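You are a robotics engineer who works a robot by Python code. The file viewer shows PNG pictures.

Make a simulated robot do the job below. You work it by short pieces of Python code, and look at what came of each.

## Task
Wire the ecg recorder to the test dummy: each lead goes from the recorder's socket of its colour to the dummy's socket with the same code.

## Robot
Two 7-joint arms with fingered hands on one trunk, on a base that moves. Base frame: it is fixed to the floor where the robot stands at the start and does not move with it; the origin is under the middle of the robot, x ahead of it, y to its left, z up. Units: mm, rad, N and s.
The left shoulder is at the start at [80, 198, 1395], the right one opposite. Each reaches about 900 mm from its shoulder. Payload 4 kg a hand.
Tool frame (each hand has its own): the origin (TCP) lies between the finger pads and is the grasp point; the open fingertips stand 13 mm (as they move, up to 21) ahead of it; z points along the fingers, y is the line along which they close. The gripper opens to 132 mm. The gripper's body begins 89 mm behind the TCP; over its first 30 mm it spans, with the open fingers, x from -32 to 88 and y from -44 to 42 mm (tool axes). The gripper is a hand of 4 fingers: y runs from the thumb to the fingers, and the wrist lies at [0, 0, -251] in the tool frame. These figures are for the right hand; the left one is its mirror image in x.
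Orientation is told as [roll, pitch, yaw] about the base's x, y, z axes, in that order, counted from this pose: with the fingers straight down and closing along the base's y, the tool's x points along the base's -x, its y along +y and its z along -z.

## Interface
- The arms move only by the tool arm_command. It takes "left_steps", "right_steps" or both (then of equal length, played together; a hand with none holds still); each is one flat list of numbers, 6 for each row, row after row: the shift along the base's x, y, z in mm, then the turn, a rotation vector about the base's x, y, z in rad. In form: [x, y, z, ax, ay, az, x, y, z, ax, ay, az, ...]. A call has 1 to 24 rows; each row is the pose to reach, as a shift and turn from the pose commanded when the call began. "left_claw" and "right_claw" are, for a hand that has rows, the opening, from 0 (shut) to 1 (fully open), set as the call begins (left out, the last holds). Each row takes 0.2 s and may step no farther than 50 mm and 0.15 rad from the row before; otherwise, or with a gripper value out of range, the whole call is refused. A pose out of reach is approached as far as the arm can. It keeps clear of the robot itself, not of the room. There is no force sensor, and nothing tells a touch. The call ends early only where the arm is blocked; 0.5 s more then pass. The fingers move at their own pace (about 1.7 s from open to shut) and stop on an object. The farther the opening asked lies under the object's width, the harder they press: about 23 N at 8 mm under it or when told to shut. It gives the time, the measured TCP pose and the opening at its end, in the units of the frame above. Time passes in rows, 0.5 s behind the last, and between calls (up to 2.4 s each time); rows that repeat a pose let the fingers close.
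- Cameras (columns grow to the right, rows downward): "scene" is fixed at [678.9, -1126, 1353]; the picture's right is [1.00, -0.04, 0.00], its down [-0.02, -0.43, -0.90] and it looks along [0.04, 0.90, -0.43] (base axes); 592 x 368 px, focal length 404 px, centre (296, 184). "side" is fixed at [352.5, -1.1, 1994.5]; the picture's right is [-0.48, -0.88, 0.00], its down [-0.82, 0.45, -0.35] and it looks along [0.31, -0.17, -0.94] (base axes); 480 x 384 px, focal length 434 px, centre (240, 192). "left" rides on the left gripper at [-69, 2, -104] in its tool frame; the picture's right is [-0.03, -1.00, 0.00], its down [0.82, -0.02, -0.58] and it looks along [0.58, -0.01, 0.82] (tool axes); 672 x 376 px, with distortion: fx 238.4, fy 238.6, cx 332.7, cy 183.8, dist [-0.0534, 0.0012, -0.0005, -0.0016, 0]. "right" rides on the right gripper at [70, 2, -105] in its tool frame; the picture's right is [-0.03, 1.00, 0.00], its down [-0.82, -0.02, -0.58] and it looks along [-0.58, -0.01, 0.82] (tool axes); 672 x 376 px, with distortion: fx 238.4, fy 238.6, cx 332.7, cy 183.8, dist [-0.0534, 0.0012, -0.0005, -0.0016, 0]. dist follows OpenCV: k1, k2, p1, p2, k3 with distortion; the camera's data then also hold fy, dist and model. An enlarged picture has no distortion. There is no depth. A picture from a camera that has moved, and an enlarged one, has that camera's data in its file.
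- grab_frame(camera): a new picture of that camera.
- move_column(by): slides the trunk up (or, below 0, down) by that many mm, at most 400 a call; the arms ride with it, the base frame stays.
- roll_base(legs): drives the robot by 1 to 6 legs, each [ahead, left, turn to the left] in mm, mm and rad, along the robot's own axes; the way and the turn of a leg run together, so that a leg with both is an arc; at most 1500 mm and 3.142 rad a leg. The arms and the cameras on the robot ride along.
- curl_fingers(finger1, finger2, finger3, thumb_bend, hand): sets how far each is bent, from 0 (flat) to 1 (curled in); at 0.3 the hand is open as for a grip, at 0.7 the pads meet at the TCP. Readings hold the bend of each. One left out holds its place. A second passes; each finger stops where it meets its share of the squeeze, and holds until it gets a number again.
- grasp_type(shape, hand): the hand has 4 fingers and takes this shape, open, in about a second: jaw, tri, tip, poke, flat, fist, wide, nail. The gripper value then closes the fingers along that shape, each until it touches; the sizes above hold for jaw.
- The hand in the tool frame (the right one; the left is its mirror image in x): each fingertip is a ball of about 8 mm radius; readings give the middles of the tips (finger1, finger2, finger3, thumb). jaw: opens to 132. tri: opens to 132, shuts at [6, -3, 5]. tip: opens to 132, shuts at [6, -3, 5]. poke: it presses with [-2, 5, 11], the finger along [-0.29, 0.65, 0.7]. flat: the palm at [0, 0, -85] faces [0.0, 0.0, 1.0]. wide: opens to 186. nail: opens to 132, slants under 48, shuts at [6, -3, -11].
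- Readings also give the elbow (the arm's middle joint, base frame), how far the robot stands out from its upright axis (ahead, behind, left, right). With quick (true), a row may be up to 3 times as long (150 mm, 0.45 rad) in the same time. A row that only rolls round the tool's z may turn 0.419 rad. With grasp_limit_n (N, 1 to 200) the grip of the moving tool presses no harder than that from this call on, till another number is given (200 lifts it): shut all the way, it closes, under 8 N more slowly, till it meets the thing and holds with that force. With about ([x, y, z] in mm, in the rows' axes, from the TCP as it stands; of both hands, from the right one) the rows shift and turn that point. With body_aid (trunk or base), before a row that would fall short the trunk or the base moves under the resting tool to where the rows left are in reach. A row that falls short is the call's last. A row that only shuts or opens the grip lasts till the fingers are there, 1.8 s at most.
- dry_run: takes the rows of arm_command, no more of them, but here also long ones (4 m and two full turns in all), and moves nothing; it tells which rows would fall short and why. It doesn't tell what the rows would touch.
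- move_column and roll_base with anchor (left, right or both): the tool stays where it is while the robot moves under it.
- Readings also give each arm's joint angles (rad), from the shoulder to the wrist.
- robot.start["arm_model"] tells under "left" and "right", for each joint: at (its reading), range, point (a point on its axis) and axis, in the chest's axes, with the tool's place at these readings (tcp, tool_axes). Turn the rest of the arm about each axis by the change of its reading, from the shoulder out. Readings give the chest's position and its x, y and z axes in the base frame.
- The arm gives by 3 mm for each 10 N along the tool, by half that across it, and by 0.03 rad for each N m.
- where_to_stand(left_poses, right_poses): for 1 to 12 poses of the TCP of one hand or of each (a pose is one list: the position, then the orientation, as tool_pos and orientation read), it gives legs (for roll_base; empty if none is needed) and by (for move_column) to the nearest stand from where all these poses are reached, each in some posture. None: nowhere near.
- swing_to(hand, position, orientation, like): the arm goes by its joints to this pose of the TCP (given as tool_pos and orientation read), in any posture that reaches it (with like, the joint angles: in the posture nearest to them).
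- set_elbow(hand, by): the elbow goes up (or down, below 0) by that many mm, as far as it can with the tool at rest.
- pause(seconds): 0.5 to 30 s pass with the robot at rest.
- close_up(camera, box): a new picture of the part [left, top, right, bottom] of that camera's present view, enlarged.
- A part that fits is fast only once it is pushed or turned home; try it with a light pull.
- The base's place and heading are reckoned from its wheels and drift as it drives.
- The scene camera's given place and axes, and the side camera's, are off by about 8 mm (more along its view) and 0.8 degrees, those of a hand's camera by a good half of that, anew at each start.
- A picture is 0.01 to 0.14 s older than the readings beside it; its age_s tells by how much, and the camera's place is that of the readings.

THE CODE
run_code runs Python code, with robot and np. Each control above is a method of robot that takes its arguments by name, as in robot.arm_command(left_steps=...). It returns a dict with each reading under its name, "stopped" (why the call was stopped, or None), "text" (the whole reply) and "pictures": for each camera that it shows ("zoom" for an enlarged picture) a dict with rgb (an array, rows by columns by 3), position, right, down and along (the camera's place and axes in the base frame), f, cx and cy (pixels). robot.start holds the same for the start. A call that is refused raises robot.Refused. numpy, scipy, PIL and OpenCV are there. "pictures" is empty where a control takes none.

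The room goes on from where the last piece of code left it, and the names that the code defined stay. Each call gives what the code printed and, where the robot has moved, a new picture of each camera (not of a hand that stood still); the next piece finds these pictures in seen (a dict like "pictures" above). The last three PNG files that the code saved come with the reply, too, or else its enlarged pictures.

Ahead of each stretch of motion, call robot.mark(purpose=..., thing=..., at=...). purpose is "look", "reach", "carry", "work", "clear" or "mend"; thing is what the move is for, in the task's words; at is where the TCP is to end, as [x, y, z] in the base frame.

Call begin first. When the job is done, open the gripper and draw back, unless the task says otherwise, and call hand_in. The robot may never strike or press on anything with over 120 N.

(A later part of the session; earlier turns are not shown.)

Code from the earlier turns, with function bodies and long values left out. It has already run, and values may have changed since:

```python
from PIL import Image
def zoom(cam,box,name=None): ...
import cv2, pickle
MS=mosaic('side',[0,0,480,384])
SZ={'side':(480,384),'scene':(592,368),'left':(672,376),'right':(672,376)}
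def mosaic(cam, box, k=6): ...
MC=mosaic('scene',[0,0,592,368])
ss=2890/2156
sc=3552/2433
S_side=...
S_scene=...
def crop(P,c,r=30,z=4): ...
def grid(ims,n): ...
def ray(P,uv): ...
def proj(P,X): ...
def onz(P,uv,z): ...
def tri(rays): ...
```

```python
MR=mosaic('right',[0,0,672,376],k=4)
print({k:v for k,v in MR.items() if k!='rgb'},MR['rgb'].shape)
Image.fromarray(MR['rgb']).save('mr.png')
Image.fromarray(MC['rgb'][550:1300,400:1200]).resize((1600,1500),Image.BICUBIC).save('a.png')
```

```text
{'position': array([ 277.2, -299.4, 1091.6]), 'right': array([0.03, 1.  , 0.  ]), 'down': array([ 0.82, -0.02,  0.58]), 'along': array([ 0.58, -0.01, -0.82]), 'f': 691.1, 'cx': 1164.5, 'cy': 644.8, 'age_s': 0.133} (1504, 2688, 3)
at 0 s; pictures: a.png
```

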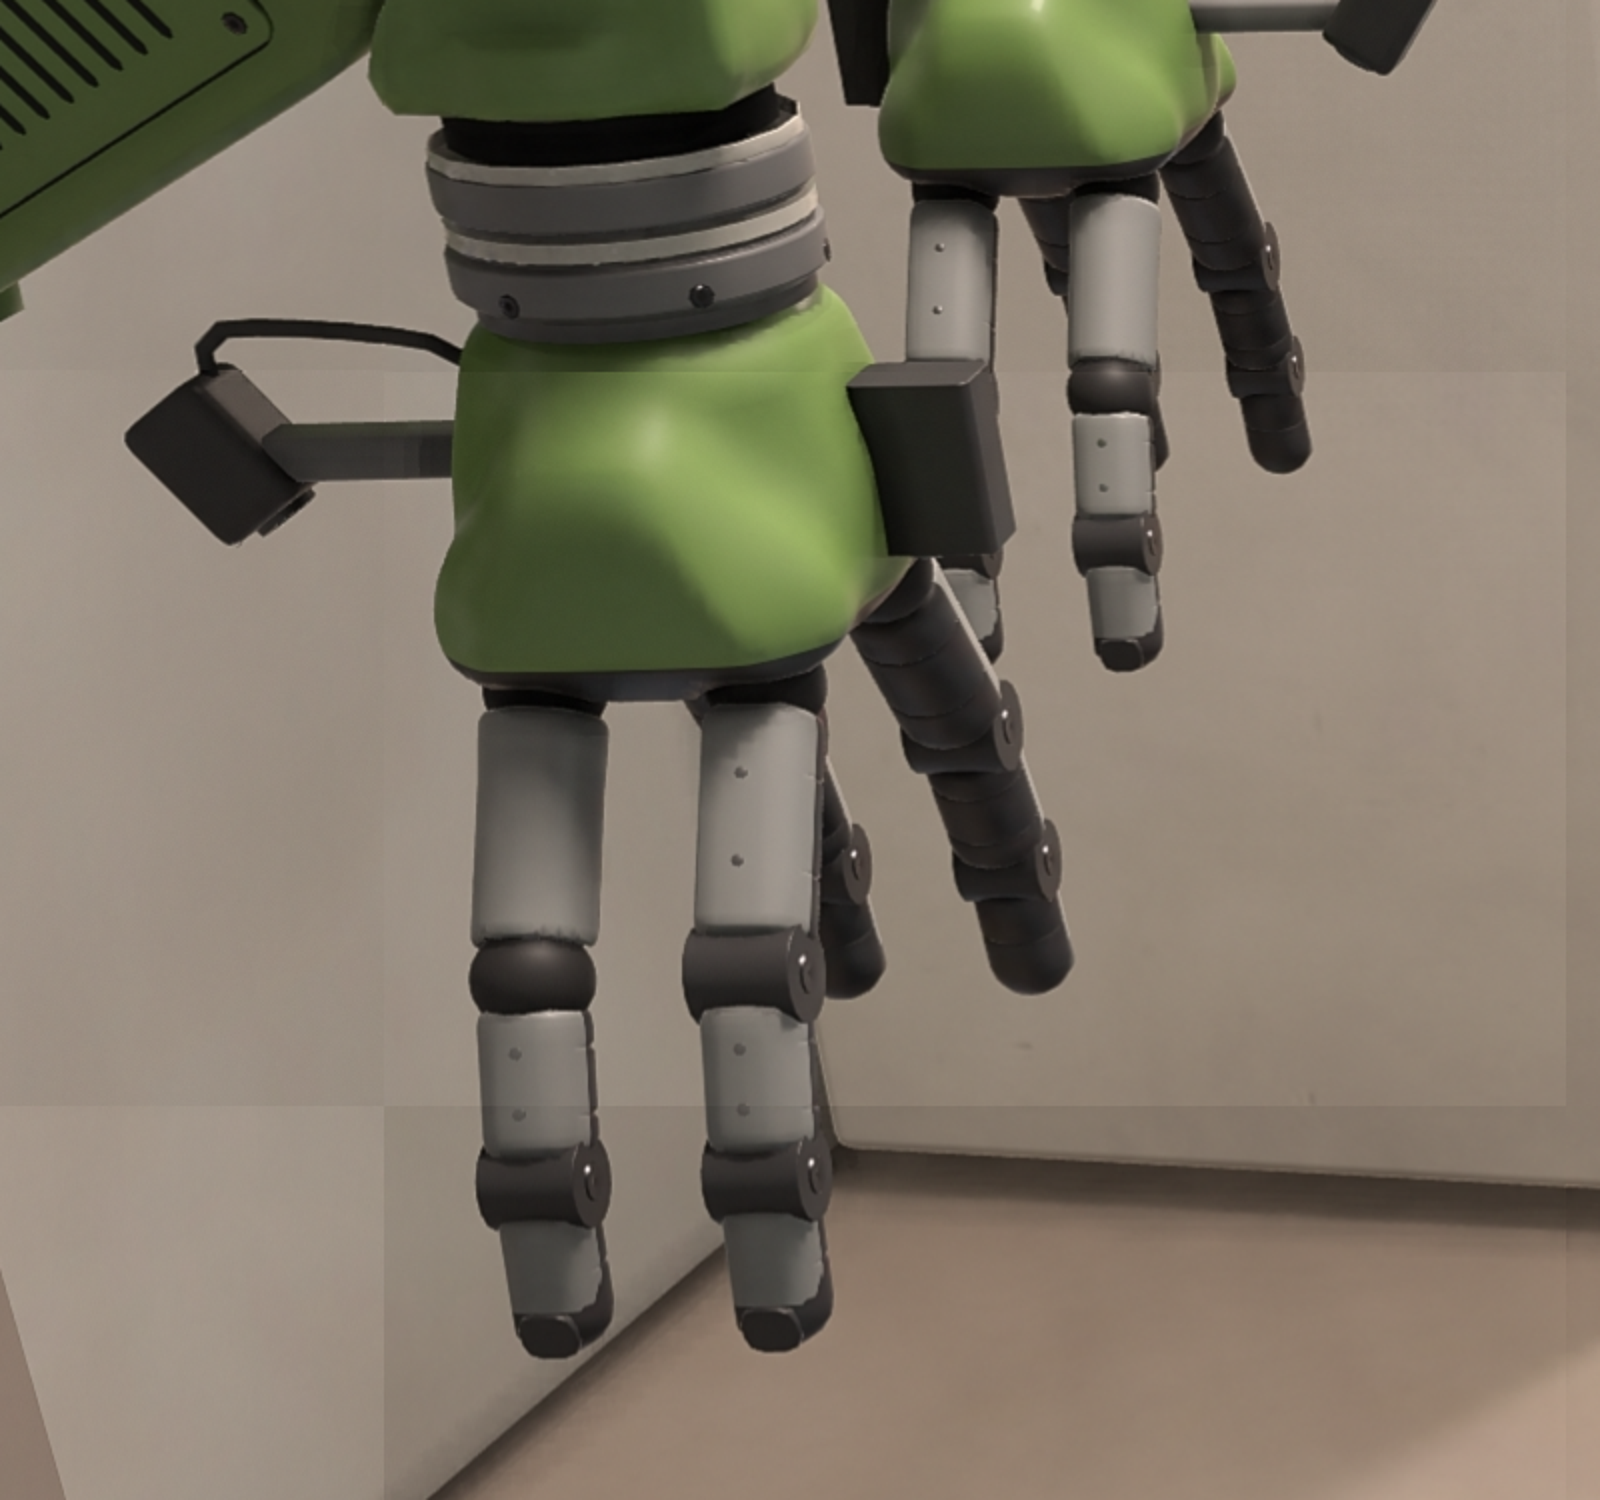

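View /workdir/runs/start0/mr.png

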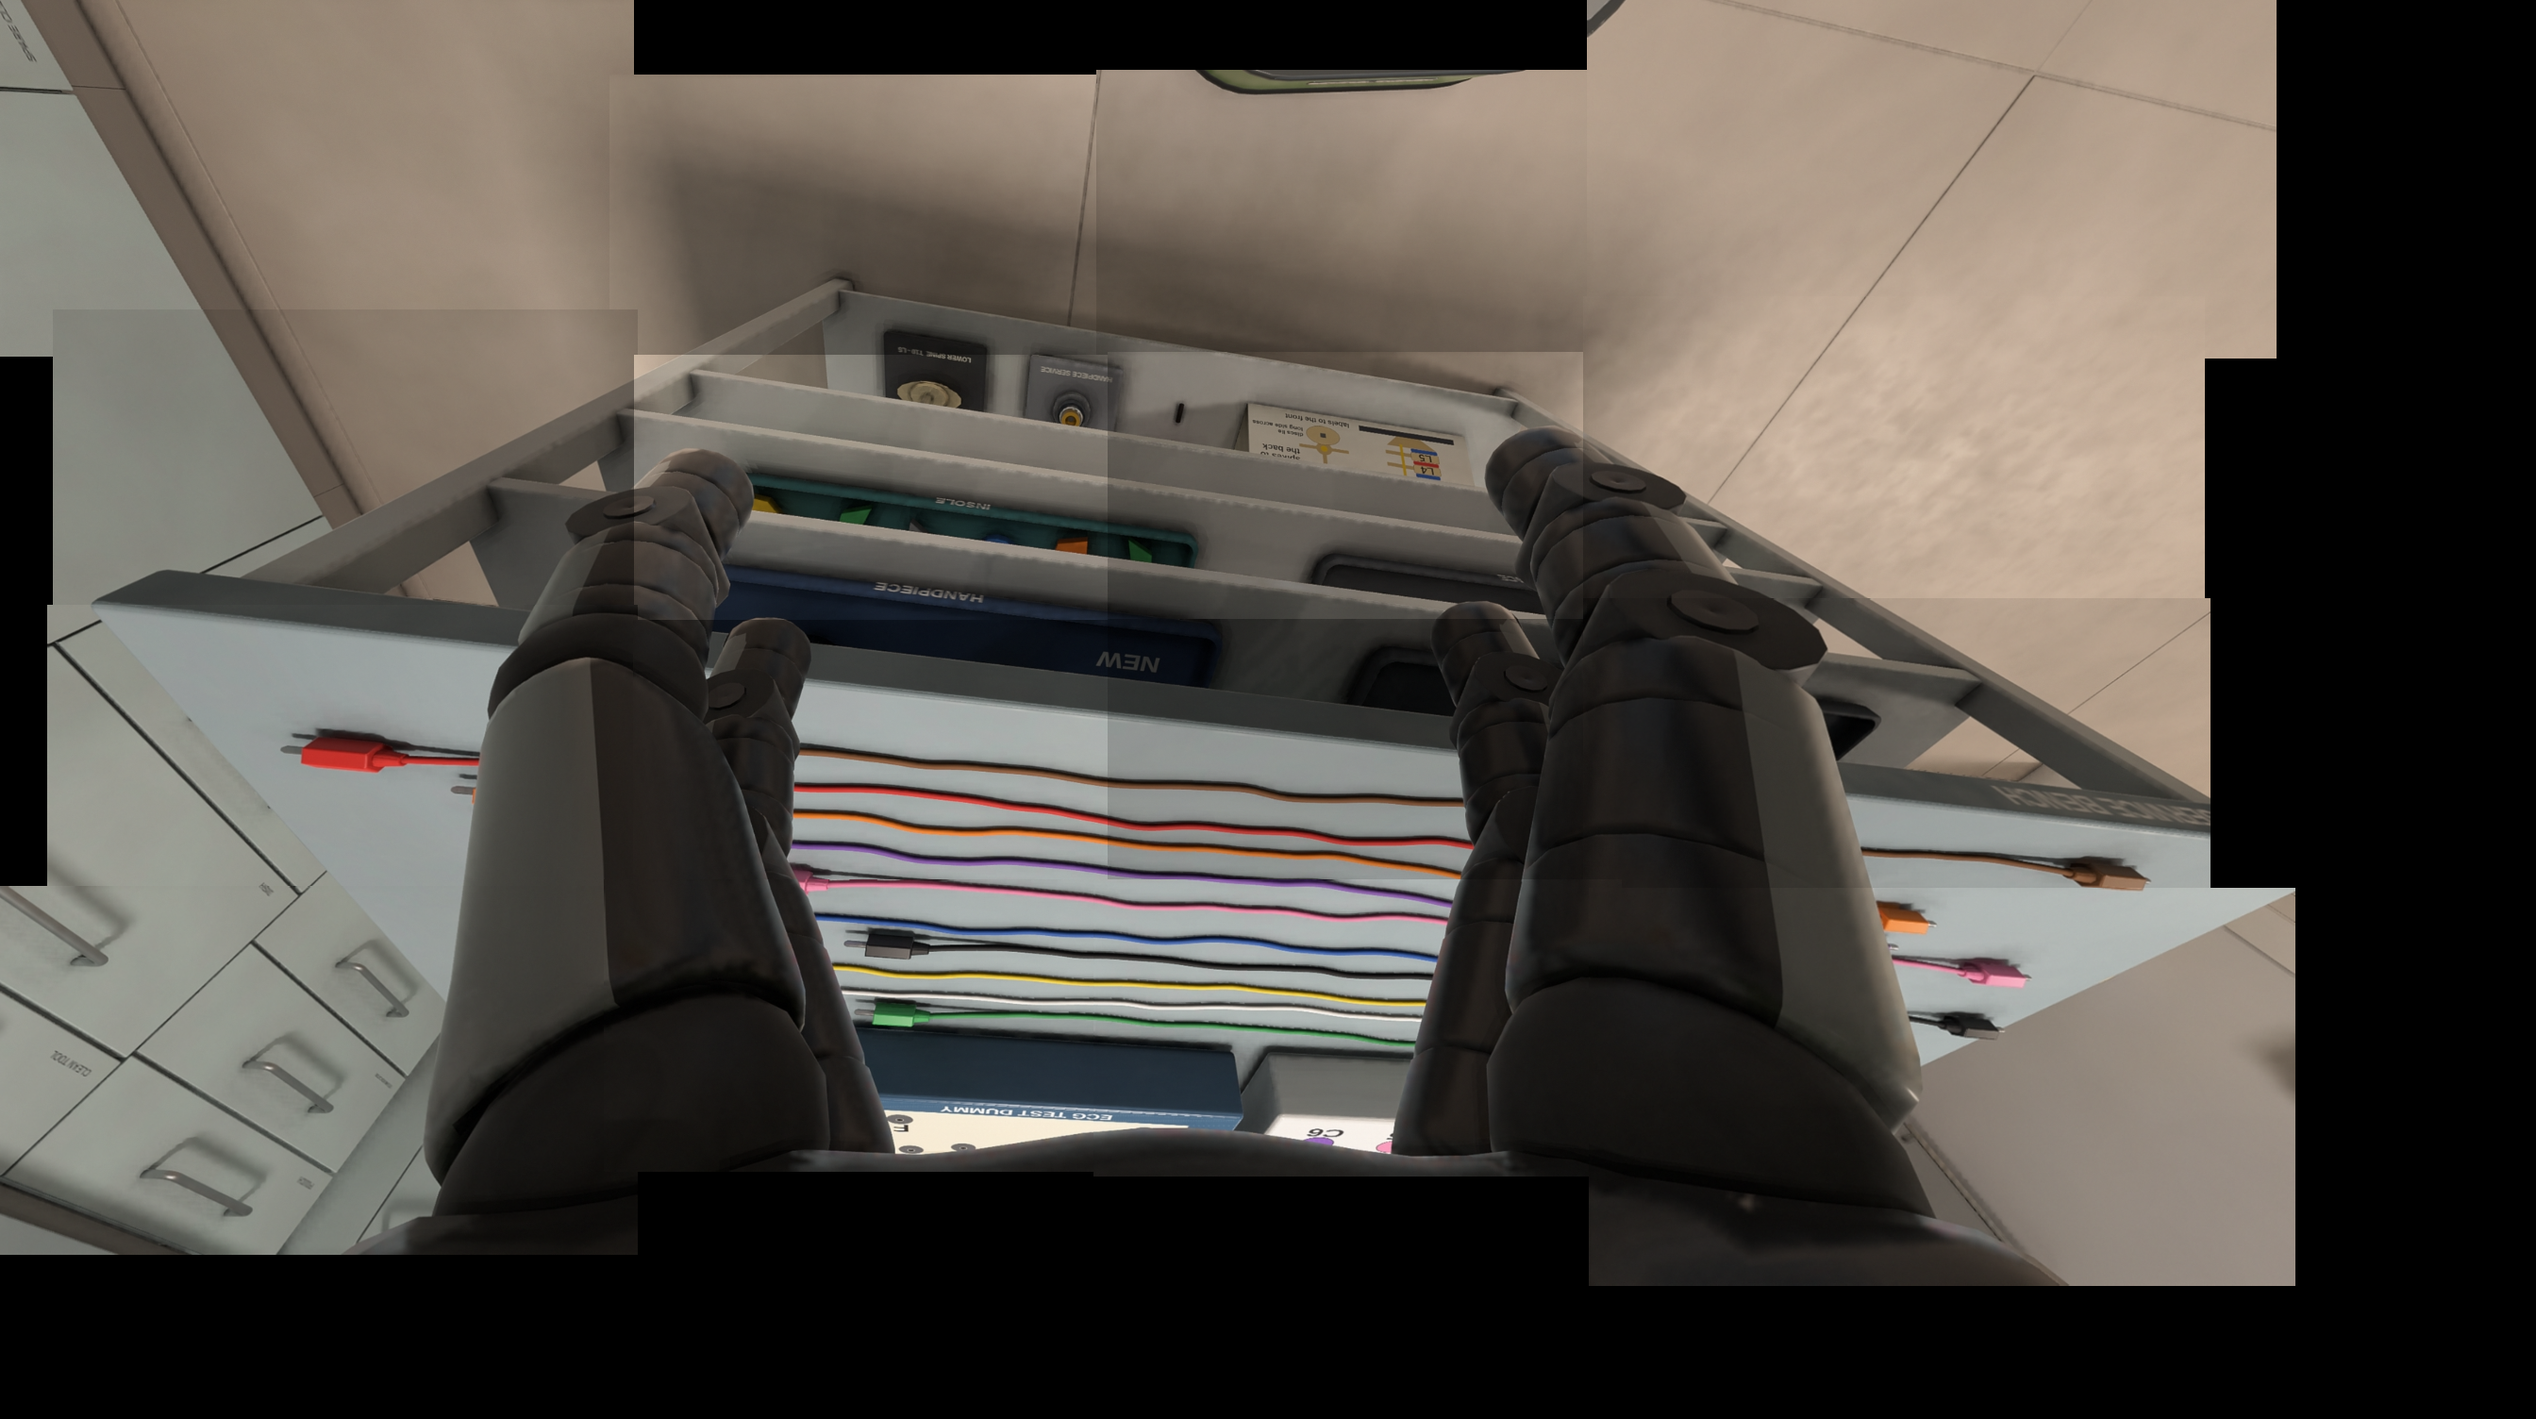

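View /workdir/runs/start0/a.png

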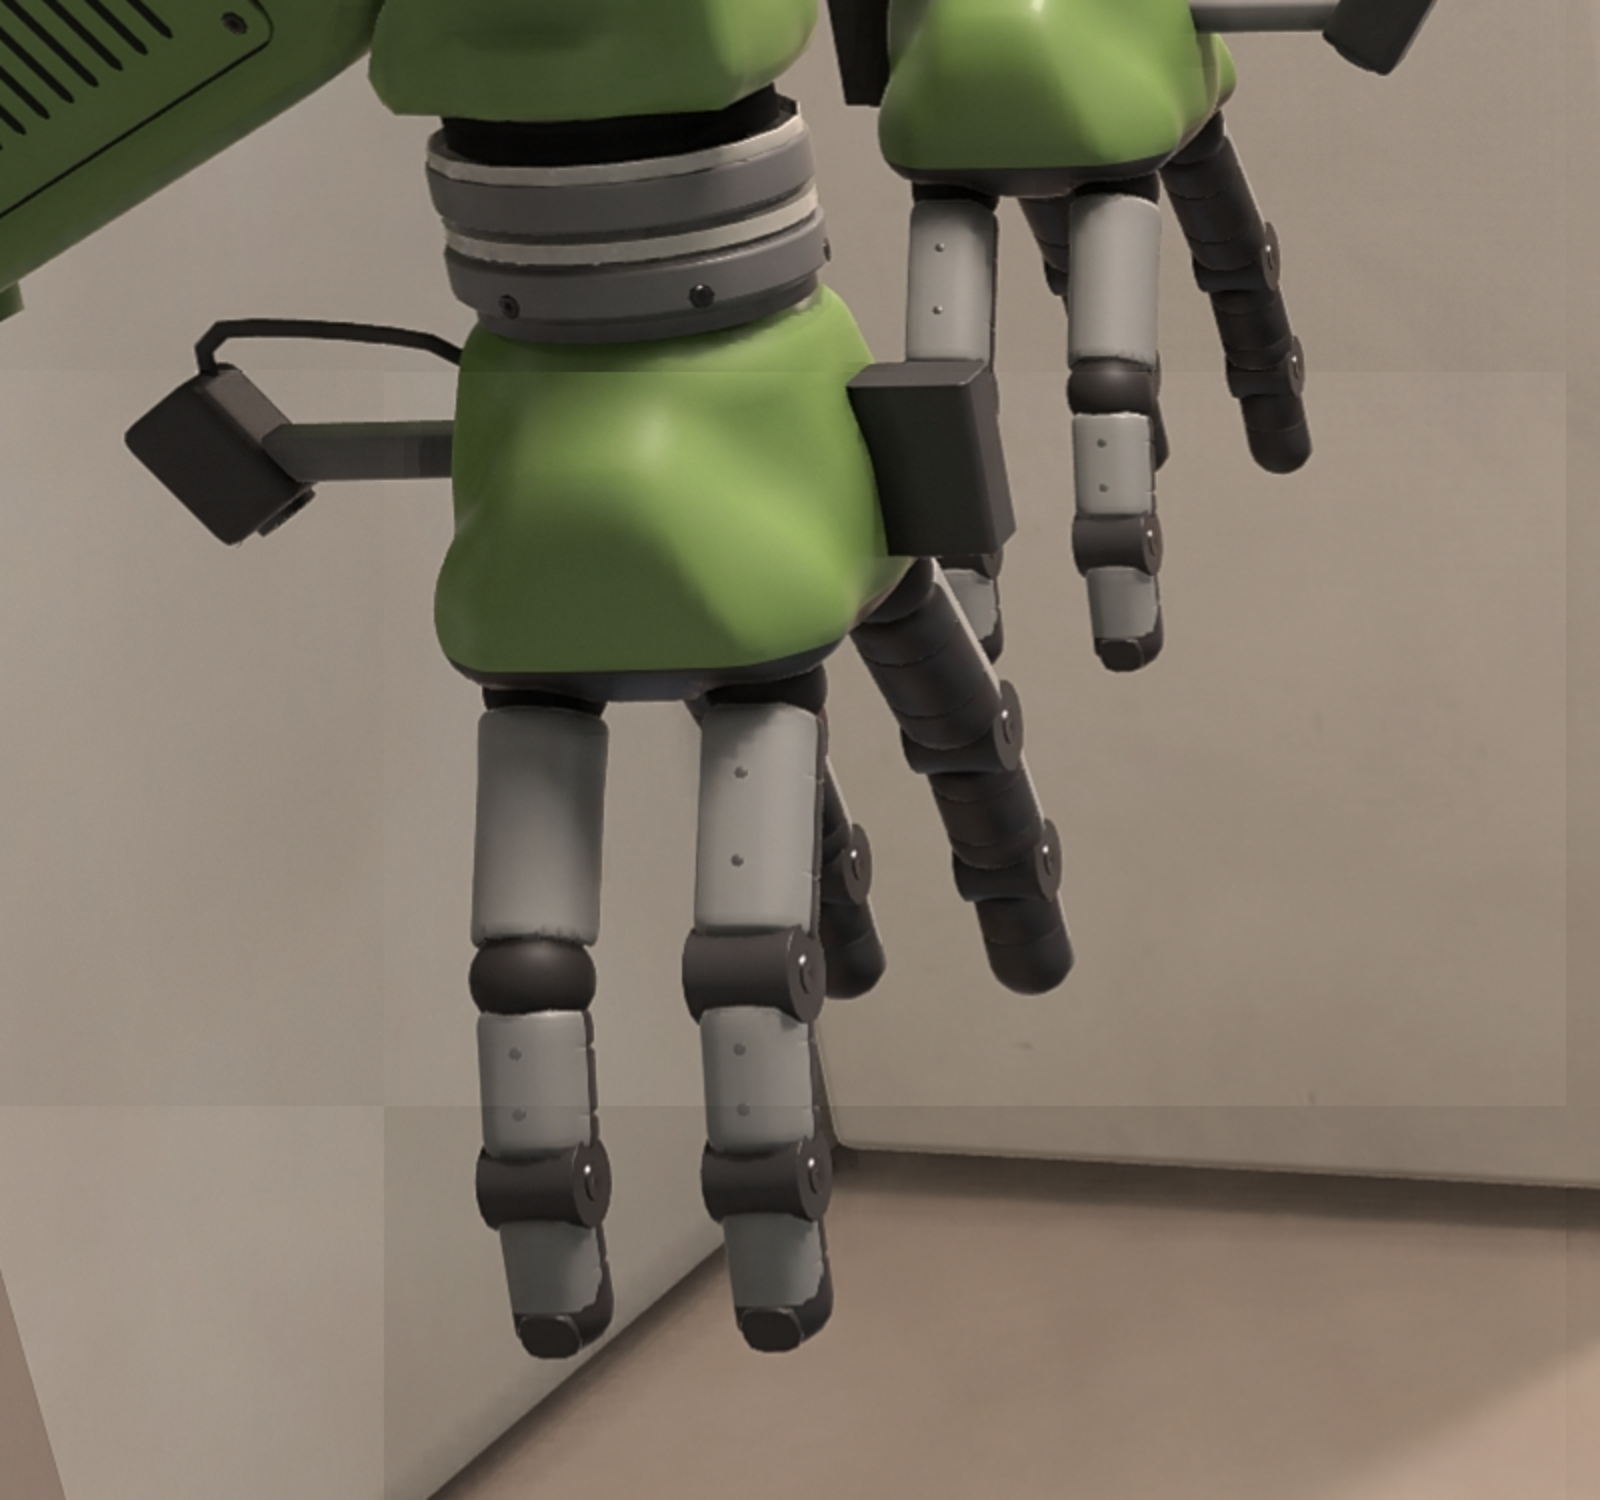

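```python
# pin tips and strain-relief ends (display coords of the mosaics)
PL={'green':((187,1007),(270,983),(1436,624),(1365,645)),
'white':((399,1025),(480,998),(1612,591),(1543,615)),
'yellow':((523,1012),(603,986),(1734,598),(1665,620)),
'black':((215,1147),(297,1123),(1491,745),(1420,767)),
'blue':((485,1119),(567,1093),(1724,694),(1653,716)),
'pink':((330,1230),(414,1202),(1612,804),(1538,825)),
'purple':((540,1198),(623,1172),(1805,789),(1732,810)),
'orange':((551,1242),(635,1216),(1824,826),(1752,848)),
'red':((668,1242),(750,1216),(1930,821),(1857,843)),
'brown':((439,1382),(526,1353),(1743,930),(1668,953))}
tipsC={'green':(1331,1078),'white':(1275,1247),'yellow':(1173,1374),'black':(1145,1065),'blue':(1040,1290),'pink':(995,1124),'purple':(843,1310),'orange':(781,1302),'red':(666,1424),'brown':(747,1168)}
for k in PL: print(k,*tri([ray(MS,np.array(PL[k][2])*ss),ray(MC,np.array(tipsC[k])*sc)]))
print(tri([ray(MS,np.array((78,590))*ss),ray(MC,np.array((1753,562))*sc)]))
print(tri([ray(MS,np.array((241,1507))*ss),ray(MC,np.array((1093,541))*sc)]))
for c in [(78,590),(241,1507),(2037,899),(1631,149)]: print(onz(MS,np.array(c)*ss,872))
for k in PL:
    P=[onz(MS,np.array(c)*ss,879) for c in PL[k]]
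    print(k,P[0][:2],P[2][:2],np.linalg.norm(P[0]-P[1]).round(1),np.linalg.norm(P[2]-P[3]).round(1),np.degrees(np.arctan2(*(P[0]-P[1])[1::-1])).round(1),np.degrees(np.arctan2(*(P[2]-P[3])[1::-1])).round(1),np.linalg.norm(P[0]-P[2]).round())
Image.fromarray(grid([crop(MS,(np.array(PL[k][i])+PL[k][i+1])/2*ss,75,3) for k,i in [('red',0),('yellow',0),('red',2),('blue',2)]],2)).save('a.png')
z=zoom('scene',[152,318,192,352],'b.png')
```

```text
green [ 755.71 -481.14  873.84] [np.float64(5.082305503690196), np.float64(5.082305503690102)]
white [ 721.19 -594.46  873.39] [np.float64(4.473393499908832), np.float64(4.473393499908652)]
yellow [ 678.48 -660.99  873.35] [np.float64(3.6984910803721176), np.float64(3.6984910803721935)]
black [ 667.09 -466.03  873.3 ] [np.float64(5.177427490153565), np.float64(5.177427490153591)]
blue [ 625.45 -615.18  873.65] [np.float64(4.281337418265402), np.float64(4.28133741826527)]
pink [ 597.76 -509.66  874.31] [np.float64(5.825121834503014), np.float64(5.825121834503072)]
purple [ 547.8  -621.88  872.78] [np.float64(4.520304125700375), np.float64(4.520304125700424)]
orange [ 522.18 -617.05  873.31] [np.float64(4.927360578069852), np.float64(4.927360578069629)]
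red [ 492.88 -676.82  873.31] [np.float64(4.213174367297965), np.float64(4.213174367297861)]
brown [ 490.65 -533.54  872.81] [np.float64(5.351232010725575), np.float64(5.35123201072563)]
(array([1214.27,  285.34,  860.54]), [np.float64(11.435461689678238), np.float64(11.43546168967775)])
(array([615.83, 390.16, 857.73]), [np.float64(9.52683360779182), np.float64(9.526833607791428)])
[1191.52  282.09  872.  ]
[602.96 383.33 872.  ]
[ 416.55 -705.42  872.  ]
[1006.44 -805.79  872.  ]
green [885.7  312.04] [ 748.52 -478.78] 49.6 48.7 79.1 -100.4 803.0
white [815.26 204.93] [ 714.72 -591.51] 49.3 49.2 81.4 -97.7 803.0
yellow [787.68 137.  ] [ 673.08 -657.93] 49.0 48.8 80.8 -99.4 803.0
black [797.34 326.  ] [ 660.23 -464.04] 47.8 47.8 78.9 -100.1 802.0
blue [738.19 181.66] [ 619.89 -612.84] 49.0 49.0 80.1 -100.2 803.0
pink [720.29 284.4 ] [ 590.95 -508.43] 48.9 49.0 80.8 -101.8 803.0
purple [680.17 171.47] [ 542.37 -619.57] 48.9 49.1 79.6 -101.7 803.0
orange [653.88 175.78] [ 516.62 -615.31] 49.1 48.4 79.2 -100.9 803.0
red [622.14 116.98] [ 488.23 -674.86] 48.3 49.3 79.5 -101.2 803.0
brown [611.85 261.13] [ 484.79 -532.14] 49.5 49.1 80.2 -101.1 803.0
at 0 s; pictures: a.png, b.png
```

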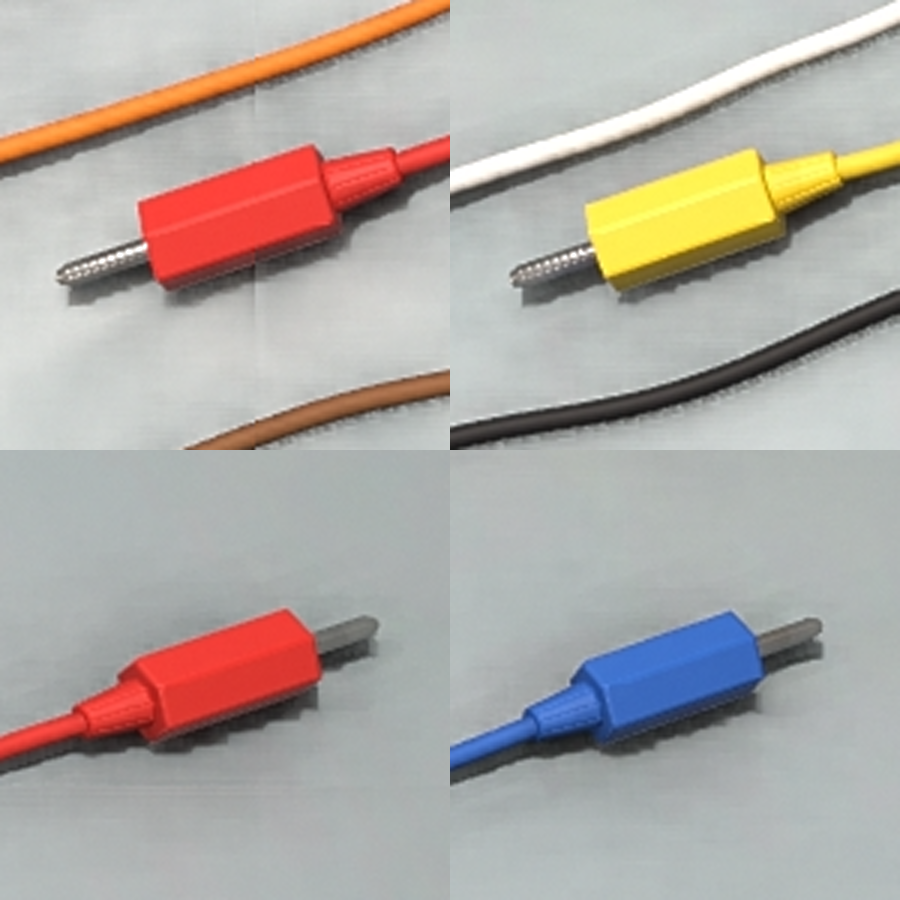

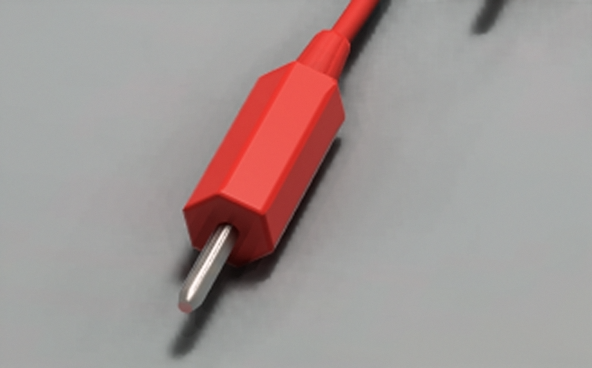

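```python
from scipy.spatial.transform import Rotation as Rot
from scipy.optimize import least_squares
AM=robot.start['arm_model']
R0=np.diag([-1.,1,-1])
def ori2R(o): return Rot.from_euler('xyz',o).as_matrix()@R0
def R2ori(R): return Rot.from_matrix(R@R0.T).as_euler('xyz')
def rodr(a,t):
    K=np.array([[0,-a[2],a[1]],[a[2],0,-a[0]],[-a[1],a[0],0]]); return np.eye(3)+np.sin(t)*K+(1-np.cos(t))*K@K
AMn={h:dict(at=np.array(m['at']),rng=np.array(m['range']),P=np.array(m['point']),A=np.array([np.array(a)/np.linalg.norm(a) for a in m['axis']]),tcp=np.array(m['tcp']),T=np.array(m['tool_axes']).T) for h,m in AM.items()}
def fk(h,q,full=False):
    m=AMn[h]; R=np.eye(3); t=np.zeros(3); pts=[]; axs=[]
    for i in range(7):
        pts.append(R@m['P'][i]+t); axs.append(R@m['A'][i])
        Ri=rodr(m['A'][i],q[i]-m['at'][i]); ti=m['P'][i]-Ri@m['P'][i]
        t=R@ti+t; R=R@Ri
    p=R@m['tcp']+t; RT=R@m['T']
    return (p,RT,np.array(pts),np.array(axs)) if full else (p,RT)
for h in AMn:
    m=AMn[h]; print(h,[np.linalg.norm(m['P'][i+1]-m['P'][i]).round(1) for i in range(6)], np.degrees(np.arccos(m['A'][4]@m['A'][5])),np.degrees(np.arccos(m['A'][5]@m['A'][6])))
    print(fk(h,np.zeros(7),True))
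sr=2688/2576
# table legs on floor in right cam; base front
for c in [(858,283),(1530,397)]: print('leg',onz(MR,np.array(c)*sr,0))
print('side leg',onz(MS,np.array((625,1520))*ss,0))
for z in (50,150,250): print('base front',z,onz(MR,np.array((1300,96))*sr,z),onz(MS,np.array((1270,1640))*ss,z))
for c,zz in [((868,294),100),((1540,404),100)]: print('shelf',onz(MR,np.array(c)*sr,zz))
print('edge',tri([ray(MR,np.array((95,612))*sr),ray(MS,np.array((2037,899))*ss)]))
print('redtip',tri([ray(MR,np.array((286,762))*sr),ray(MS,np.array((1930,821))*ss)]),tri([ray(MR,np.array((286,762))*sr),ray(MC,np.array(tipsC['red'])*sc)]))
Image.fromarray(MC['rgb'][1500:2208,0:1100]).save('a.png')
```

```text
left [np.float64(100.1), np.float64(167.9), np.float64(171.8), np.float64(104.2), np.float64(207.5), np.float64(70.0)] 59.99070493881812 59.985818118859555
(array([  79.34,  197.83, -892.22]), array([[-0.,  1.,  0.],
       [ 1.,  0., -0.],
       [-0.,  0., -1.]]), array([[  78.8 ,  198.1 ,  100.2 ],
       [  78.87,  198.1 ,    0.1 ],
       [  79.01,  197.98, -167.76],
       [ 115.07,  197.92, -335.69],
       [  79.12,  197.92, -433.45],
       [  79.24,  197.87, -640.92],
       [  79.23,  197.81, -710.92]]), array([[-0.  ,  0.  ,  1.  ],
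       [ 0.  , -1.  ,  0.  ],
       [ 0.  , -1.  ,  0.  ],
       [ 0.  , -1.  ,  0.  ],
       [-0.  ,  0.  ,  1.  ],
       [-0.  , -0.87,  0.5 ],
       [-0.  ,  0.  ,  1.  ]]))
right [np.float64(100.0), np.float64(168.0), np.float64(171.8), np.float64(104.1), np.float64(207.5), np.float64(70.0)] 59.99367022729284 59.98462522198661
(array([  79.84, -197.37, -892.04]), array([[ 0.,  1.,  0.],
       [ 1., -0., -0.],
       [-0.,  0., -1.]]), array([[  78.8 , -197.  ,  100.3 ],
       [  78.88, -197.  ,    0.3 ],
       [  78.99, -197.08, -167.65],
       [ 115.17, -197.11, -335.56],
       [  79.2 , -197.14, -433.24],
       [  79.49, -197.26, -640.74],
       [  79.59, -197.3 , -710.74]]), array([[ 0.  , -0.  , -1.  ],
       [-0.  , -1.  ,  0.  ],
       [-0.  , -1.  ,  0.  ],
       [-0.  , -1.  ,  0.  ],
       [ 0.  , -0.  , -1.  ],
       [ 0.  , -0.87, -0.5 ],
       [ 0.  , -0.  , -1.  ]]))
leg [ 427.9  -686.69    0.  ]
leg [623.94 368.27   0.  ]
side leg [608.6  357.35   0.  ]
base front 50 [228.17 -70.03  50.  ] [ 220.3  -136.53   50.  ]
base front 150 [232.88 -92.05 150.  ] [ 227.1  -129.56  150.  ]
base front 250 [ 237.58 -114.07  250.  ] [ 233.9 -122.6  250. ]
shelf [ 427.88 -640.99  100.  ]
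shelf [603.02 325.49 100.  ]
edge (array([ 415.18, -702.25,  878.07]), [np.float64(1.1767742969734278), np.float64(1.1767742969733883)])
redtip (array([ 486.46, -667.99,  890.9 ]), [np.float64(0.426790524631345), np.float64(0.4267905246312561)]) (array([ 498.17, -684.84,  881.61]), [np.float64(2.3068905249162603), np.float64(2.306890524916352)])
at 0 s; pictures: a.png
```

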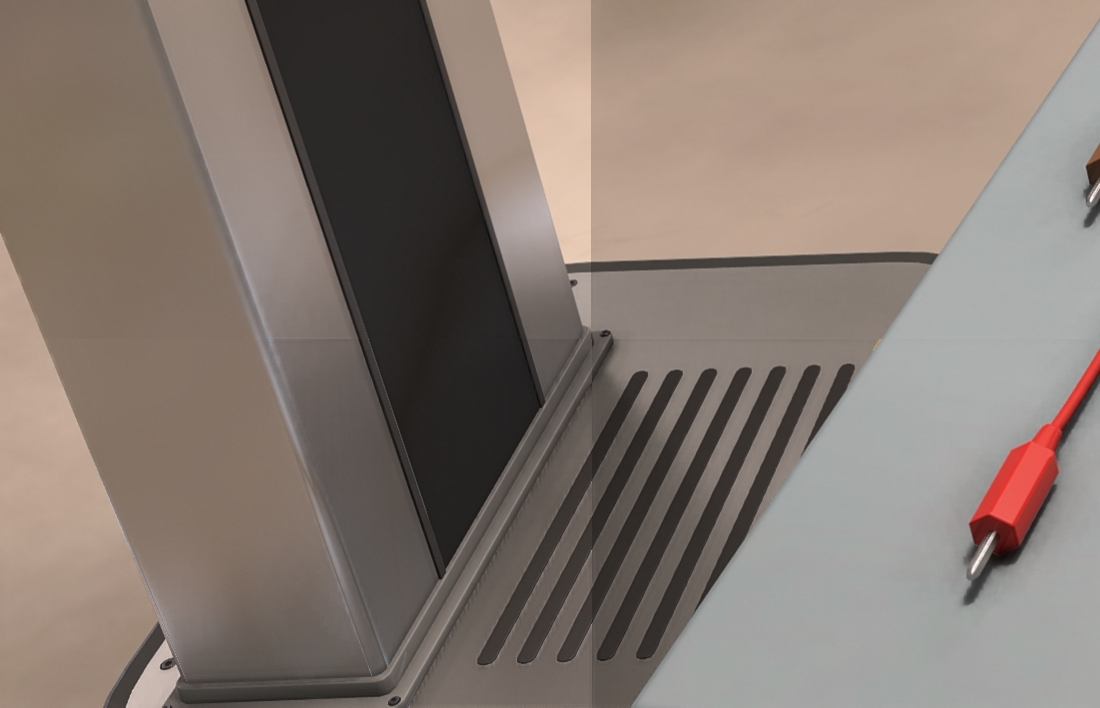

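```python
# zero-config model for analytic IK
Z={h:fk(h,np.zeros(7),True) for h in AMn}
def ik_all(h,p,R,q3s=np.linspace(-0.44,1.64,27)):
    p0,T0,P,A=Z[h]; m=AMn[h]; rng=m['rng']
    w=p-251.2*R[:,2]-np.array([P[1][0],P[1][1],P[1][2]])
    out=[]
    s1=np.sign(A[0][2])
    for flip in (0,1):
        yaw=np.arctan2(w[1],w[0]); r=np.hypot(w[0],w[1])
        if flip: yaw=(yaw+2*np.pi)%(2*np.pi)-np.pi; r=-r
        q1=yaw*s1
        if abs(q1)>rng[0][1]: continue
        u1=complex(-(P[2]-P[1])[2],(P[2]-P[1])[0]);u2=complex(-(P[3]-P[2])[2],(P[3]-P[2])[0]);u3=complex(-(P[5]-P[3])[2],(P[5]-P[3])[0])
        W=complex(-w[2],r)
        for q3 in q3s:
            U=u1+u2*np.exp(1j*q3)
            c=(abs(W)**2-abs(U)**2-abs(u3)**2)/(2*abs(U)*abs(u3))
            if abs(c)>1: continue
            for sg in (1,-1):
                q4=sg*np.arccos(c)+np.angle(U)-np.angle(u3)-q3
                if not rng[3][0]<=q4<=rng[3][1]: continue
                q2=np.angle(W/(U+u3*np.exp(1j*(q3+q4))))
                if not rng[1][0]<=q2<=rng[1][1]: continue
                Ra=rodr(A[0],q1)@rodr(A[1],q2+q3+q4)
                M=Ra.T@R@T0.T
                v=M@A[6]; cb=v@A[4]*np.sign(A[4]@A[6])
                c6=(cb-0.25)/0.75
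                if abs(c6)>1: continue
                for s6 in (1,-1):
                    q6=s6*np.arccos(c6); v6=rodr(A[5],q6)@A[6]
                    a=v6-A[4]*(v6@A[4]); b=v-A[4]*(v@A[4])
                    q5=np.arctan2(np.cross(a,b)@A[4],a@b)
                    M7=(rodr(A[4],q5)@rodr(A[5],q6)).T@M
                    q7=Rot.from_matrix(M7).as_rotvec()@A[6]
                    out.append([q1,q2,q3,q4,q5,q6,q7])
    return np.array(out).reshape(-1,7)
def margin(h,Q):
    rng=AMn[h]['rng']; return np.minimum(Q-rng[:,0],rng[:,1]-Q)
p,R=fk('right',AMn['right']['at']); print(ik_all('right',p,R,[1.183]))
p,R=fk('left',AMn['left']['at']); print(ik_all('left',p,R,[1.283]))
ang=np.radians(-9.73); N_=np.array([np.cos(ang),np.sin(ang),0]); T_=np.array([-np.sin(ang),np.cos(ang),0]); UP=np.array([0,0,1.])
RT=np.stack([N_,T_,UP],1)
SOCK0={k:onz(MS,np.array(v)*ss,913)@RT for k,v in S_side.items()}
for k,v in SOCK0.items(): print(k,v[:2].round(),end='; ')
PLG0={}
for k in PL:
    P=[onz(MS,np.array(c)*ss,879)@RT for c in PL[k]]
    PLG0[k]={'left':P[0],'right':P[2]}; print(k,P[0][:2].round(),P[2][:2].round())
SG={'right':1,'left':-1}
def hand_pose(h,pinch,a,up,th):
    # a: plug axis toward pin; up: direction of camera side, perp to a ; returns TCP,R
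    z=a*np.sin(th)-up*np.cos(th); xc=a*np.cos(th)+up*np.sin(th)
    x=xc*SG[h]; y=np.cross(z,x); R=np.stack([x,y,z],1)
    return pinch-R@np.array([-18*SG[h],0,5]),R
```

```text
[[ 0.37 -0.72  1.18  1.57  1.94  2.76 -0.01]
 [ 0.37 -0.72  1.18  1.57  1.21 -2.76 -0.74]]
[[-0.6  -0.79  1.28  1.5   2.03  2.65 -2.07]
 [-0.6  -0.79  1.28  1.5   1.11 -2.65 -3.  ]]
rR [949. 239.]; rL [950. 178.]; rF [952. 117.]; rN [954.  57.]; rC1 [955.  -4.]; rC2 [888. 237.]; rC3 [890. 177.]; rC4 [892. 116.]; rC5 [893.  55.]; rC6 [895.  -6.]; dR [1050. -107.]; dL [1050. -340.]; dC1 [1015. -183.]; dC2 [1015. -223.]; dC3 [ 973. -235.]; dC4 [ 940. -264.]; dC5 [ 950. -302.]; dC6 [ 961. -339.]; dF [ 889. -309.]; dN [ 889. -137.]; green [820. 457.] [ 819. -345.]
white [769. 340.] [ 804. -462.]
yellow [753. 268.] [ 775. -535.]
black [731. 456.] [ 729. -346.]
blue [697. 304.] [ 715. -499.]
pink [662. 402.] [ 668. -401.]
purple [641. 284.] [ 639. -519.]
orange [615. 284.] [ 613. -519.]
red [593. 220.] [ 595. -583.]
brown [559. 361.] [ 568. -443.]
at 0 s; pictures: none, as the robot has not moved
```

```python
CODE={'red':'R','yellow':'L','green':'F','black':'N','white':'C1','orange':'C2','blue':'C3','brown':'C4','pink':'C5','purple':'C6'}
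def best(h,p,R,chest,q6pos=True,show=False):
    Q=ik_all(h,p-chest,R)
    if q6pos: Q=Q[Q[:,5]>0]
    if len(Q)==0: return -9,None
    M=margin(h,Q); M[:,2]+=0.3; M[:,3]+=0.3; M[:,5]+=0.1
    i=np.argmax(M.min(1)); return M[i].min(),Q[i]
for th in (70,):
  for cz in (1350,1250):
    chest=np.array([268,-60,cz]); print('th',th,'cz',cz)
    for k in ('green','yellow','black','red','brown'):
        for h in ('left','right'):
            a=np.array([0,-SG[h],0.]); pin=PLG0[k][h]-a*33; pin[2]=882
            p,R=hand_pose(h,pin,a,UP,np.radians(th)); m,q=best(h,p,R,chest)
            print(' grasp',k,h,round(m,2),q, None if q is None else (fk(h,q,True)[2][3]+chest).round())
    for k in ('rR','rC1','rC2','rC6','dR','dL','dC1','dN','dF'):
        h='left' if k[0]=='r' else 'right'
        for psi in (0,45,90):
            ps=np.radians(psi); up=np.array([-np.cos(ps),-SG[h]*np.sin(ps),0])
            p,R=hand_pose(h,SOCK0[k]+[0,0,20],-UP,up,np.radians(th)); m,q=best(h,p,R,chest)
            print(' ins',k,psi,round(m,2),q)
```

```text
th 70 cz 1350
 grasp green left 1.03 [ 0.11  0.34  0.28  0.78  1.39  1.69 -0.38] [ 528.  158. 1075.]
 grasp green right 0.71 [-0.36  0.49  0.28  0.52  1.21  2.25 -0.41] [ 554. -178. 1107.]
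 grasp yellow left 0.72 [-0.33 -0.04  0.84  0.53  1.19  2.24 -0.46] [ 480.   93. 1092.]
 grasp yellow right 1.14 [ 0.02  0.05  0.52  0.87  1.34  1.82 -0.46] [ 477. -260. 1061.]
 grasp black left 1.11 [ 0.13 -0.03  0.36  1.2   1.39  1.72 -0.53] [ 430.  149. 1035.]
 grasp black right 0.6 [-0.44 -0.09  1.    0.37  1.17  2.36 -0.44] [ 474. -198. 1109.]
 grasp red left 0.38 [-0.64 -0.71  1.56  0.31  1.14  2.58 -0.4 ] [ 380.  113. 1139.]
 grasp red right 0.83 [ 0.23 -0.32  0.12  1.78  1.45  1.62 -0.58] [ 298. -246. 1019.]
 grasp brown left 0.76 [-0.21 -0.39  0.04  1.91  1.15  2.2  -0.7 ] [ 261.  156. 1025.]
 grasp brown right 0.56 [-0.36 -0.58  0.52  1.57  1.04  2.41 -0.73] [ 284. -280. 1040.]
 ins rR 0 0.3 [ 0.2   0.67 -0.2   1.5   2.56  1.98  0.73]
 ins rR 45 0.1 [ 0.32  0.83 -0.2   1.2   2.76  2.05 -0.17]
 ins rR 90 -9 None
 ins rC1 0 0.44 [-0.28  0.72 -0.2   1.41  2.42  1.94  1.2 ]
 ins rC1 45 0.15 [-0.13  0.77 -0.2   1.32  2.71  1.96  0.31]
 ins rC1 90 -0.01 [-0.06  1.1  -0.2   0.69  2.88  1.9  -0.55]
 ins rC2 0 0.39 [ 0.22  0.49 -0.2   1.78  2.47  2.15  0.63]
 ins rC2 45 0.23 [ 0.35  0.64 -0.2   1.54  2.63  2.29 -0.3 ]
 ins rC2 90 0.28 [ 0.36  0.92 -0.2   1.04  2.58  2.38 -1.17]
 ins rC6 0 0.55 [-0.31  0.55 -0.2   1.7   2.31  2.11  1.13]
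 ins rC6 45 0.26 [-0.15  0.58 -0.2   1.64  2.6   2.15  0.25]
 ins rC6 90 0.19 [-0.07  0.81 -0.2   1.25  2.67  2.28 -0.66]
 ins dR 0 0.2 [-0.25  1.18 -0.2   0.52  2.66  1.38  1.45]
 ins dR 45 -9 None
 ins dR 90 -9 None
 ins dL 0 0.12 [ 0.14  1.06 -0.2   0.76  2.75  1.52  0.98]
 ins dL 45 -9 None
 ins dL 90 -9 None
 ins dC1 0 0.3 [-0.13  0.88 -0.2   1.11  2.56  1.74  1.16]
 ins dC1 45 0.0 [-0.    1.   -0.2   0.89  2.86  1.73  0.25]
 ins dC1 90 -9 None
 ins dN 0 0.55 [-0.27  0.51 -0.2   1.75  2.31  2.14  1.07]
 ins dN 45 0.27 [-0.1   0.56 -0.2   1.68  2.59  2.19  0.19]
 ins dN 90 0.23 [-0.03  0.78 -0.2   1.3   2.64  2.34 -0.74]
 ins dF 0 0.43 [ 0.12  0.47 -0.2   1.81  2.43  2.16  0.71]
 ins dF 45 0.24 [ 0.26  0.6  -0.2   1.61  2.62  2.29 -0.21]
 ins dF 90 0.29 [ 0.28  0.86 -0.2   1.15  2.57  2.42 -1.11]
th 70 cz 1250
 grasp green left 1.14 [ 0.11  0.16  0.6   0.92  1.36  1.82 -0.72] [515. 156. 988.]
 grasp green right 0.56 [-0.36  0.22  0.92  0.35  1.06  2.4  -0.7 ] [ 537. -185. 1048.]
 grasp yellow left 0.61 [-0.33 -0.24  1.32  0.43  1.07  2.36 -0.71] [ 467.   98. 1040.]
 grasp yellow right 1.02 [ 0.02 -0.11  0.84  0.97  1.29  1.94 -0.76] [ 467. -260.  982.]
 grasp black left 1.08 [ 0.13 -0.07  0.44  1.47  1.34  1.87 -0.9 ] [430. 149. 939.]
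 grasp black right 0.47 [-0.44 -0.27  1.48  0.23  1.02  2.5  -0.69] [ 459. -204. 1062.]
 grasp red left -9 None None
 grasp red right 0.81 [ 0.23 -0.34  0.2   2.05  1.42  1.79 -0.95] [ 303. -247.  921.]
 grasp brown left 0.6 [-0.21 -0.51  0.28  2.1   0.97  2.37 -1.1 ] [263. 156. 932.]
 grasp brown right 0.38 [-0.36 -0.78  0.84  1.69  0.83  2.58 -1.11] [ 280. -282.  965.]
 ins rR 0 0.55 [ 0.2   0.75 -0.12  1.59  2.31  2.39  0.5 ]
 ins rR 45 0.34 [ 0.32  0.93 -0.2   1.36  2.52  2.46 -0.35]
 ins rR 90 0.2 [ 0.33  1.31 -0.2   0.59  2.66  2.27 -1.09]
 ins rC1 0 0.66 [-0.28  0.68  0.12  1.37  2.2   2.3   0.96]
 ins rC1 45 0.38 [-0.13  0.88 -0.2   1.46  2.49  2.35  0.13]
 ins rC1 90 0.23 [-0.06  1.13 -0.2   0.95  2.64  2.34 -0.7 ]
 ins rC2 0 0.55 [0.22 0.16 0.76 1.3  2.31 2.4  0.47]
 ins rC2 45 0.4 [ 0.35  0.35  0.68  1.1   2.45  2.56 -0.44]
 ins rC2 90 0.38 [ 0.36  0.66  0.68  0.52  2.45  2.58 -1.29]
 ins rC6 0 0.66 [-0.31  0.18  0.84  1.14  2.19  2.3   1.  ]
 ins rC6 45 0.47 [-0.15  0.36  0.52  1.32  2.39  2.48  0.07]
 ins rC6 90 0.38 [-0.07  0.59  0.52  0.92  2.47  2.59 -0.82]
 ins dR 0 0.37 [-0.25  1.17 -0.2   0.87  2.49  1.82  1.24]
 ins dR 45 0.04 [-0.12  1.29 -0.2   0.63  2.82  1.74  0.38]
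 ins dR 90 -9 None
 ins dL 0 0.28 [ 0.14  1.11 -0.2   1.    2.58  1.9   0.83]
 ins dL 45 -9 None
 ins dL 90 -9 None
 ins dC1 0 0.48 [-0.13  0.97 -0.2   1.28  2.38  2.1   0.97]
 ins dC1 45 0.19 [-0.    1.06 -0.2   1.09  2.67  2.1   0.13]
 ins dC1 90 -9 None
 ins dN 0 0.66 [-0.27  0.11  0.92  1.14  2.21  2.3   0.96]
 ins dN 45 0.47 [-0.1   0.3   0.6   1.31  2.39  2.5   0.02]
 ins dN 90 0.39 [-0.03  0.5   0.68  0.82  2.48  2.58 -0.86]
 ins dF 0 0.57 [0.12 0.1  0.84 1.27 2.29 2.38 0.58]
 ins dF 45 0.4 [ 0.26  0.27  0.76  1.11  2.46  2.53 -0.33]
 ins dF 90 0.38 [ 0.28  0.58  0.76  0.56  2.45  2.59 -1.21]
at 0 s; pictures: none, as the robot has not moved
```

```python
st=robot.start
pR=np.array(st['right_tool_pos']); RR=ori2R(st['right_orientation'])
def c2m(c): return np.array([400+c[0]/2,550+c[1]/2])
tips=np.array(st['right_fingertips'])
print(((proj(MC,pR+tips@RR.T)-[400,550])*2).round())
off=c2m((778,1308))-proj(MC,pR+RR@[-18,-74,5]); print(off)
def ony(c,yt):
    o,d=ray(MC,c2m(c)-off); o=RR.T@(o-pR); d=RR.T@d; return o+d*(yt-o[1])/d[1]
for nm,c,y in [('box near top R',(975,385),-12),('box near bot R',(1003,553),-12),('box far bot',(1015,528),12),('box near top L',(848,385),-12),('flange R',(822,215),0),('flange L',(440,230),0),('cam',(127,437),-12),('cam low',(235,543),-12),('palm R',(850,630),-30),('palm L',(437,610),-30),('jnt2',(808,972),-50),('jnt3',(815,1180),-63),('base',(770,690),-32)]:
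    print(nm,ony(c,y))
```

```text
[[ 787.  877.]
 [ 971.  877.]
 [ 721. 1211.]
 [ 496. 1221.]]
[30.58 47.59]
box near top R [ -55.69  -12.   -137.99]
box near bot R [ -55.7   -12.   -108.37]
box far bot [ -50.32   12.   -105.35]
box near top L [ -34.53  -12.   -138.24]
flange R [ -30.84    0.   -164.34]
flange L [  33.03    0.   -162.44]
cam [  86.82  -12.   -130.66]
cam low [  73.13  -12.   -111.86]
palm R [ -34.21  -30.   -100.87]
palm L [  33.51  -30.   -105.35]
jnt2 [-24.29 -50.   -46.76]
jnt3 [-23.95 -63.   -13.78]
base [-19.81 -32.   -91.08]
at 0 s; pictures: none, as the robot has not moved
```

```python
LOG=[]
def upd(r):
    global ST
    ST={**ST,**{k:v for k,v in r.items() if k not in('pictures','text')}}
    LOG.append({k:v for k,v in r.items() if k not in('pictures',)})
    return r
ST={k:v for k,v in robot.start.items() if k not in('pictures','text')}
def pose(h): return np.array(ST[h+'_tool_pos'],float),ori2R(ST[h+'_orientation'])
robot.mark(purpose='reach',thing='red lead',at=[545,-458,988])
r=upd(robot.roll_base(legs=[[264,-82,-0.17]]))
print(r['text'])
```

```text
time_s: 2.6
left_tool_pos: [571.0, -123.2, 987.2]
left_orientation: [-0.001, 0.003, -0.176]
left_grip_width: 131.8
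left_shape: jaw
left_bend: [0.3, 0.3, 0.3, 0.3]
left_fingertips: [[-17.9, 73.1, 5.5], [18.2, 74.1, 5.2], [18.1, -73.7, 4.9], [-17.7, -73.9, 5.1]]
left_joint angles: [-0.604, -0.785, 1.285, 1.496, 2.032, 2.656, -2.077]
left_elbow: [360.8, 83.5, 1145.3]
right_tool_pos: [541.8, -459.6, 985.0]
right_orientation: [0.001, 0.001, -0.176]
right_grip_width: 132.1
right_shape: jaw
right_bend: [0.3, 0.3, 0.3, 0.3]
right_fingertips: [[17.5, 74.5, 4.5], [-18.5, 73.9, 4.9], [-18.7, -73.7, 4.8], [18.8, -74.8, 5.3]]
right_joint angles: [0.372, -0.723, 1.183, 1.573, 1.932, 2.768, -0.01]
right_elbow: [293.8, -309.3, 1132.5]
trunk travel left (down, up): [-804.0, 36.0]
robot x, y, heading: [256.6, -100.0, -0.18]
stands out: [413.0, 275.0, 345.0, 385.0]
chest position: [256.2, -104.5, 1393.5]
chest axes: [[0.9845, -0.1756, -0.0021], [0.1756, 0.9845, 0.0008], [0.0019, -0.0012, 1.0]]
at 3 s; pictures: scene, right, left, side
```

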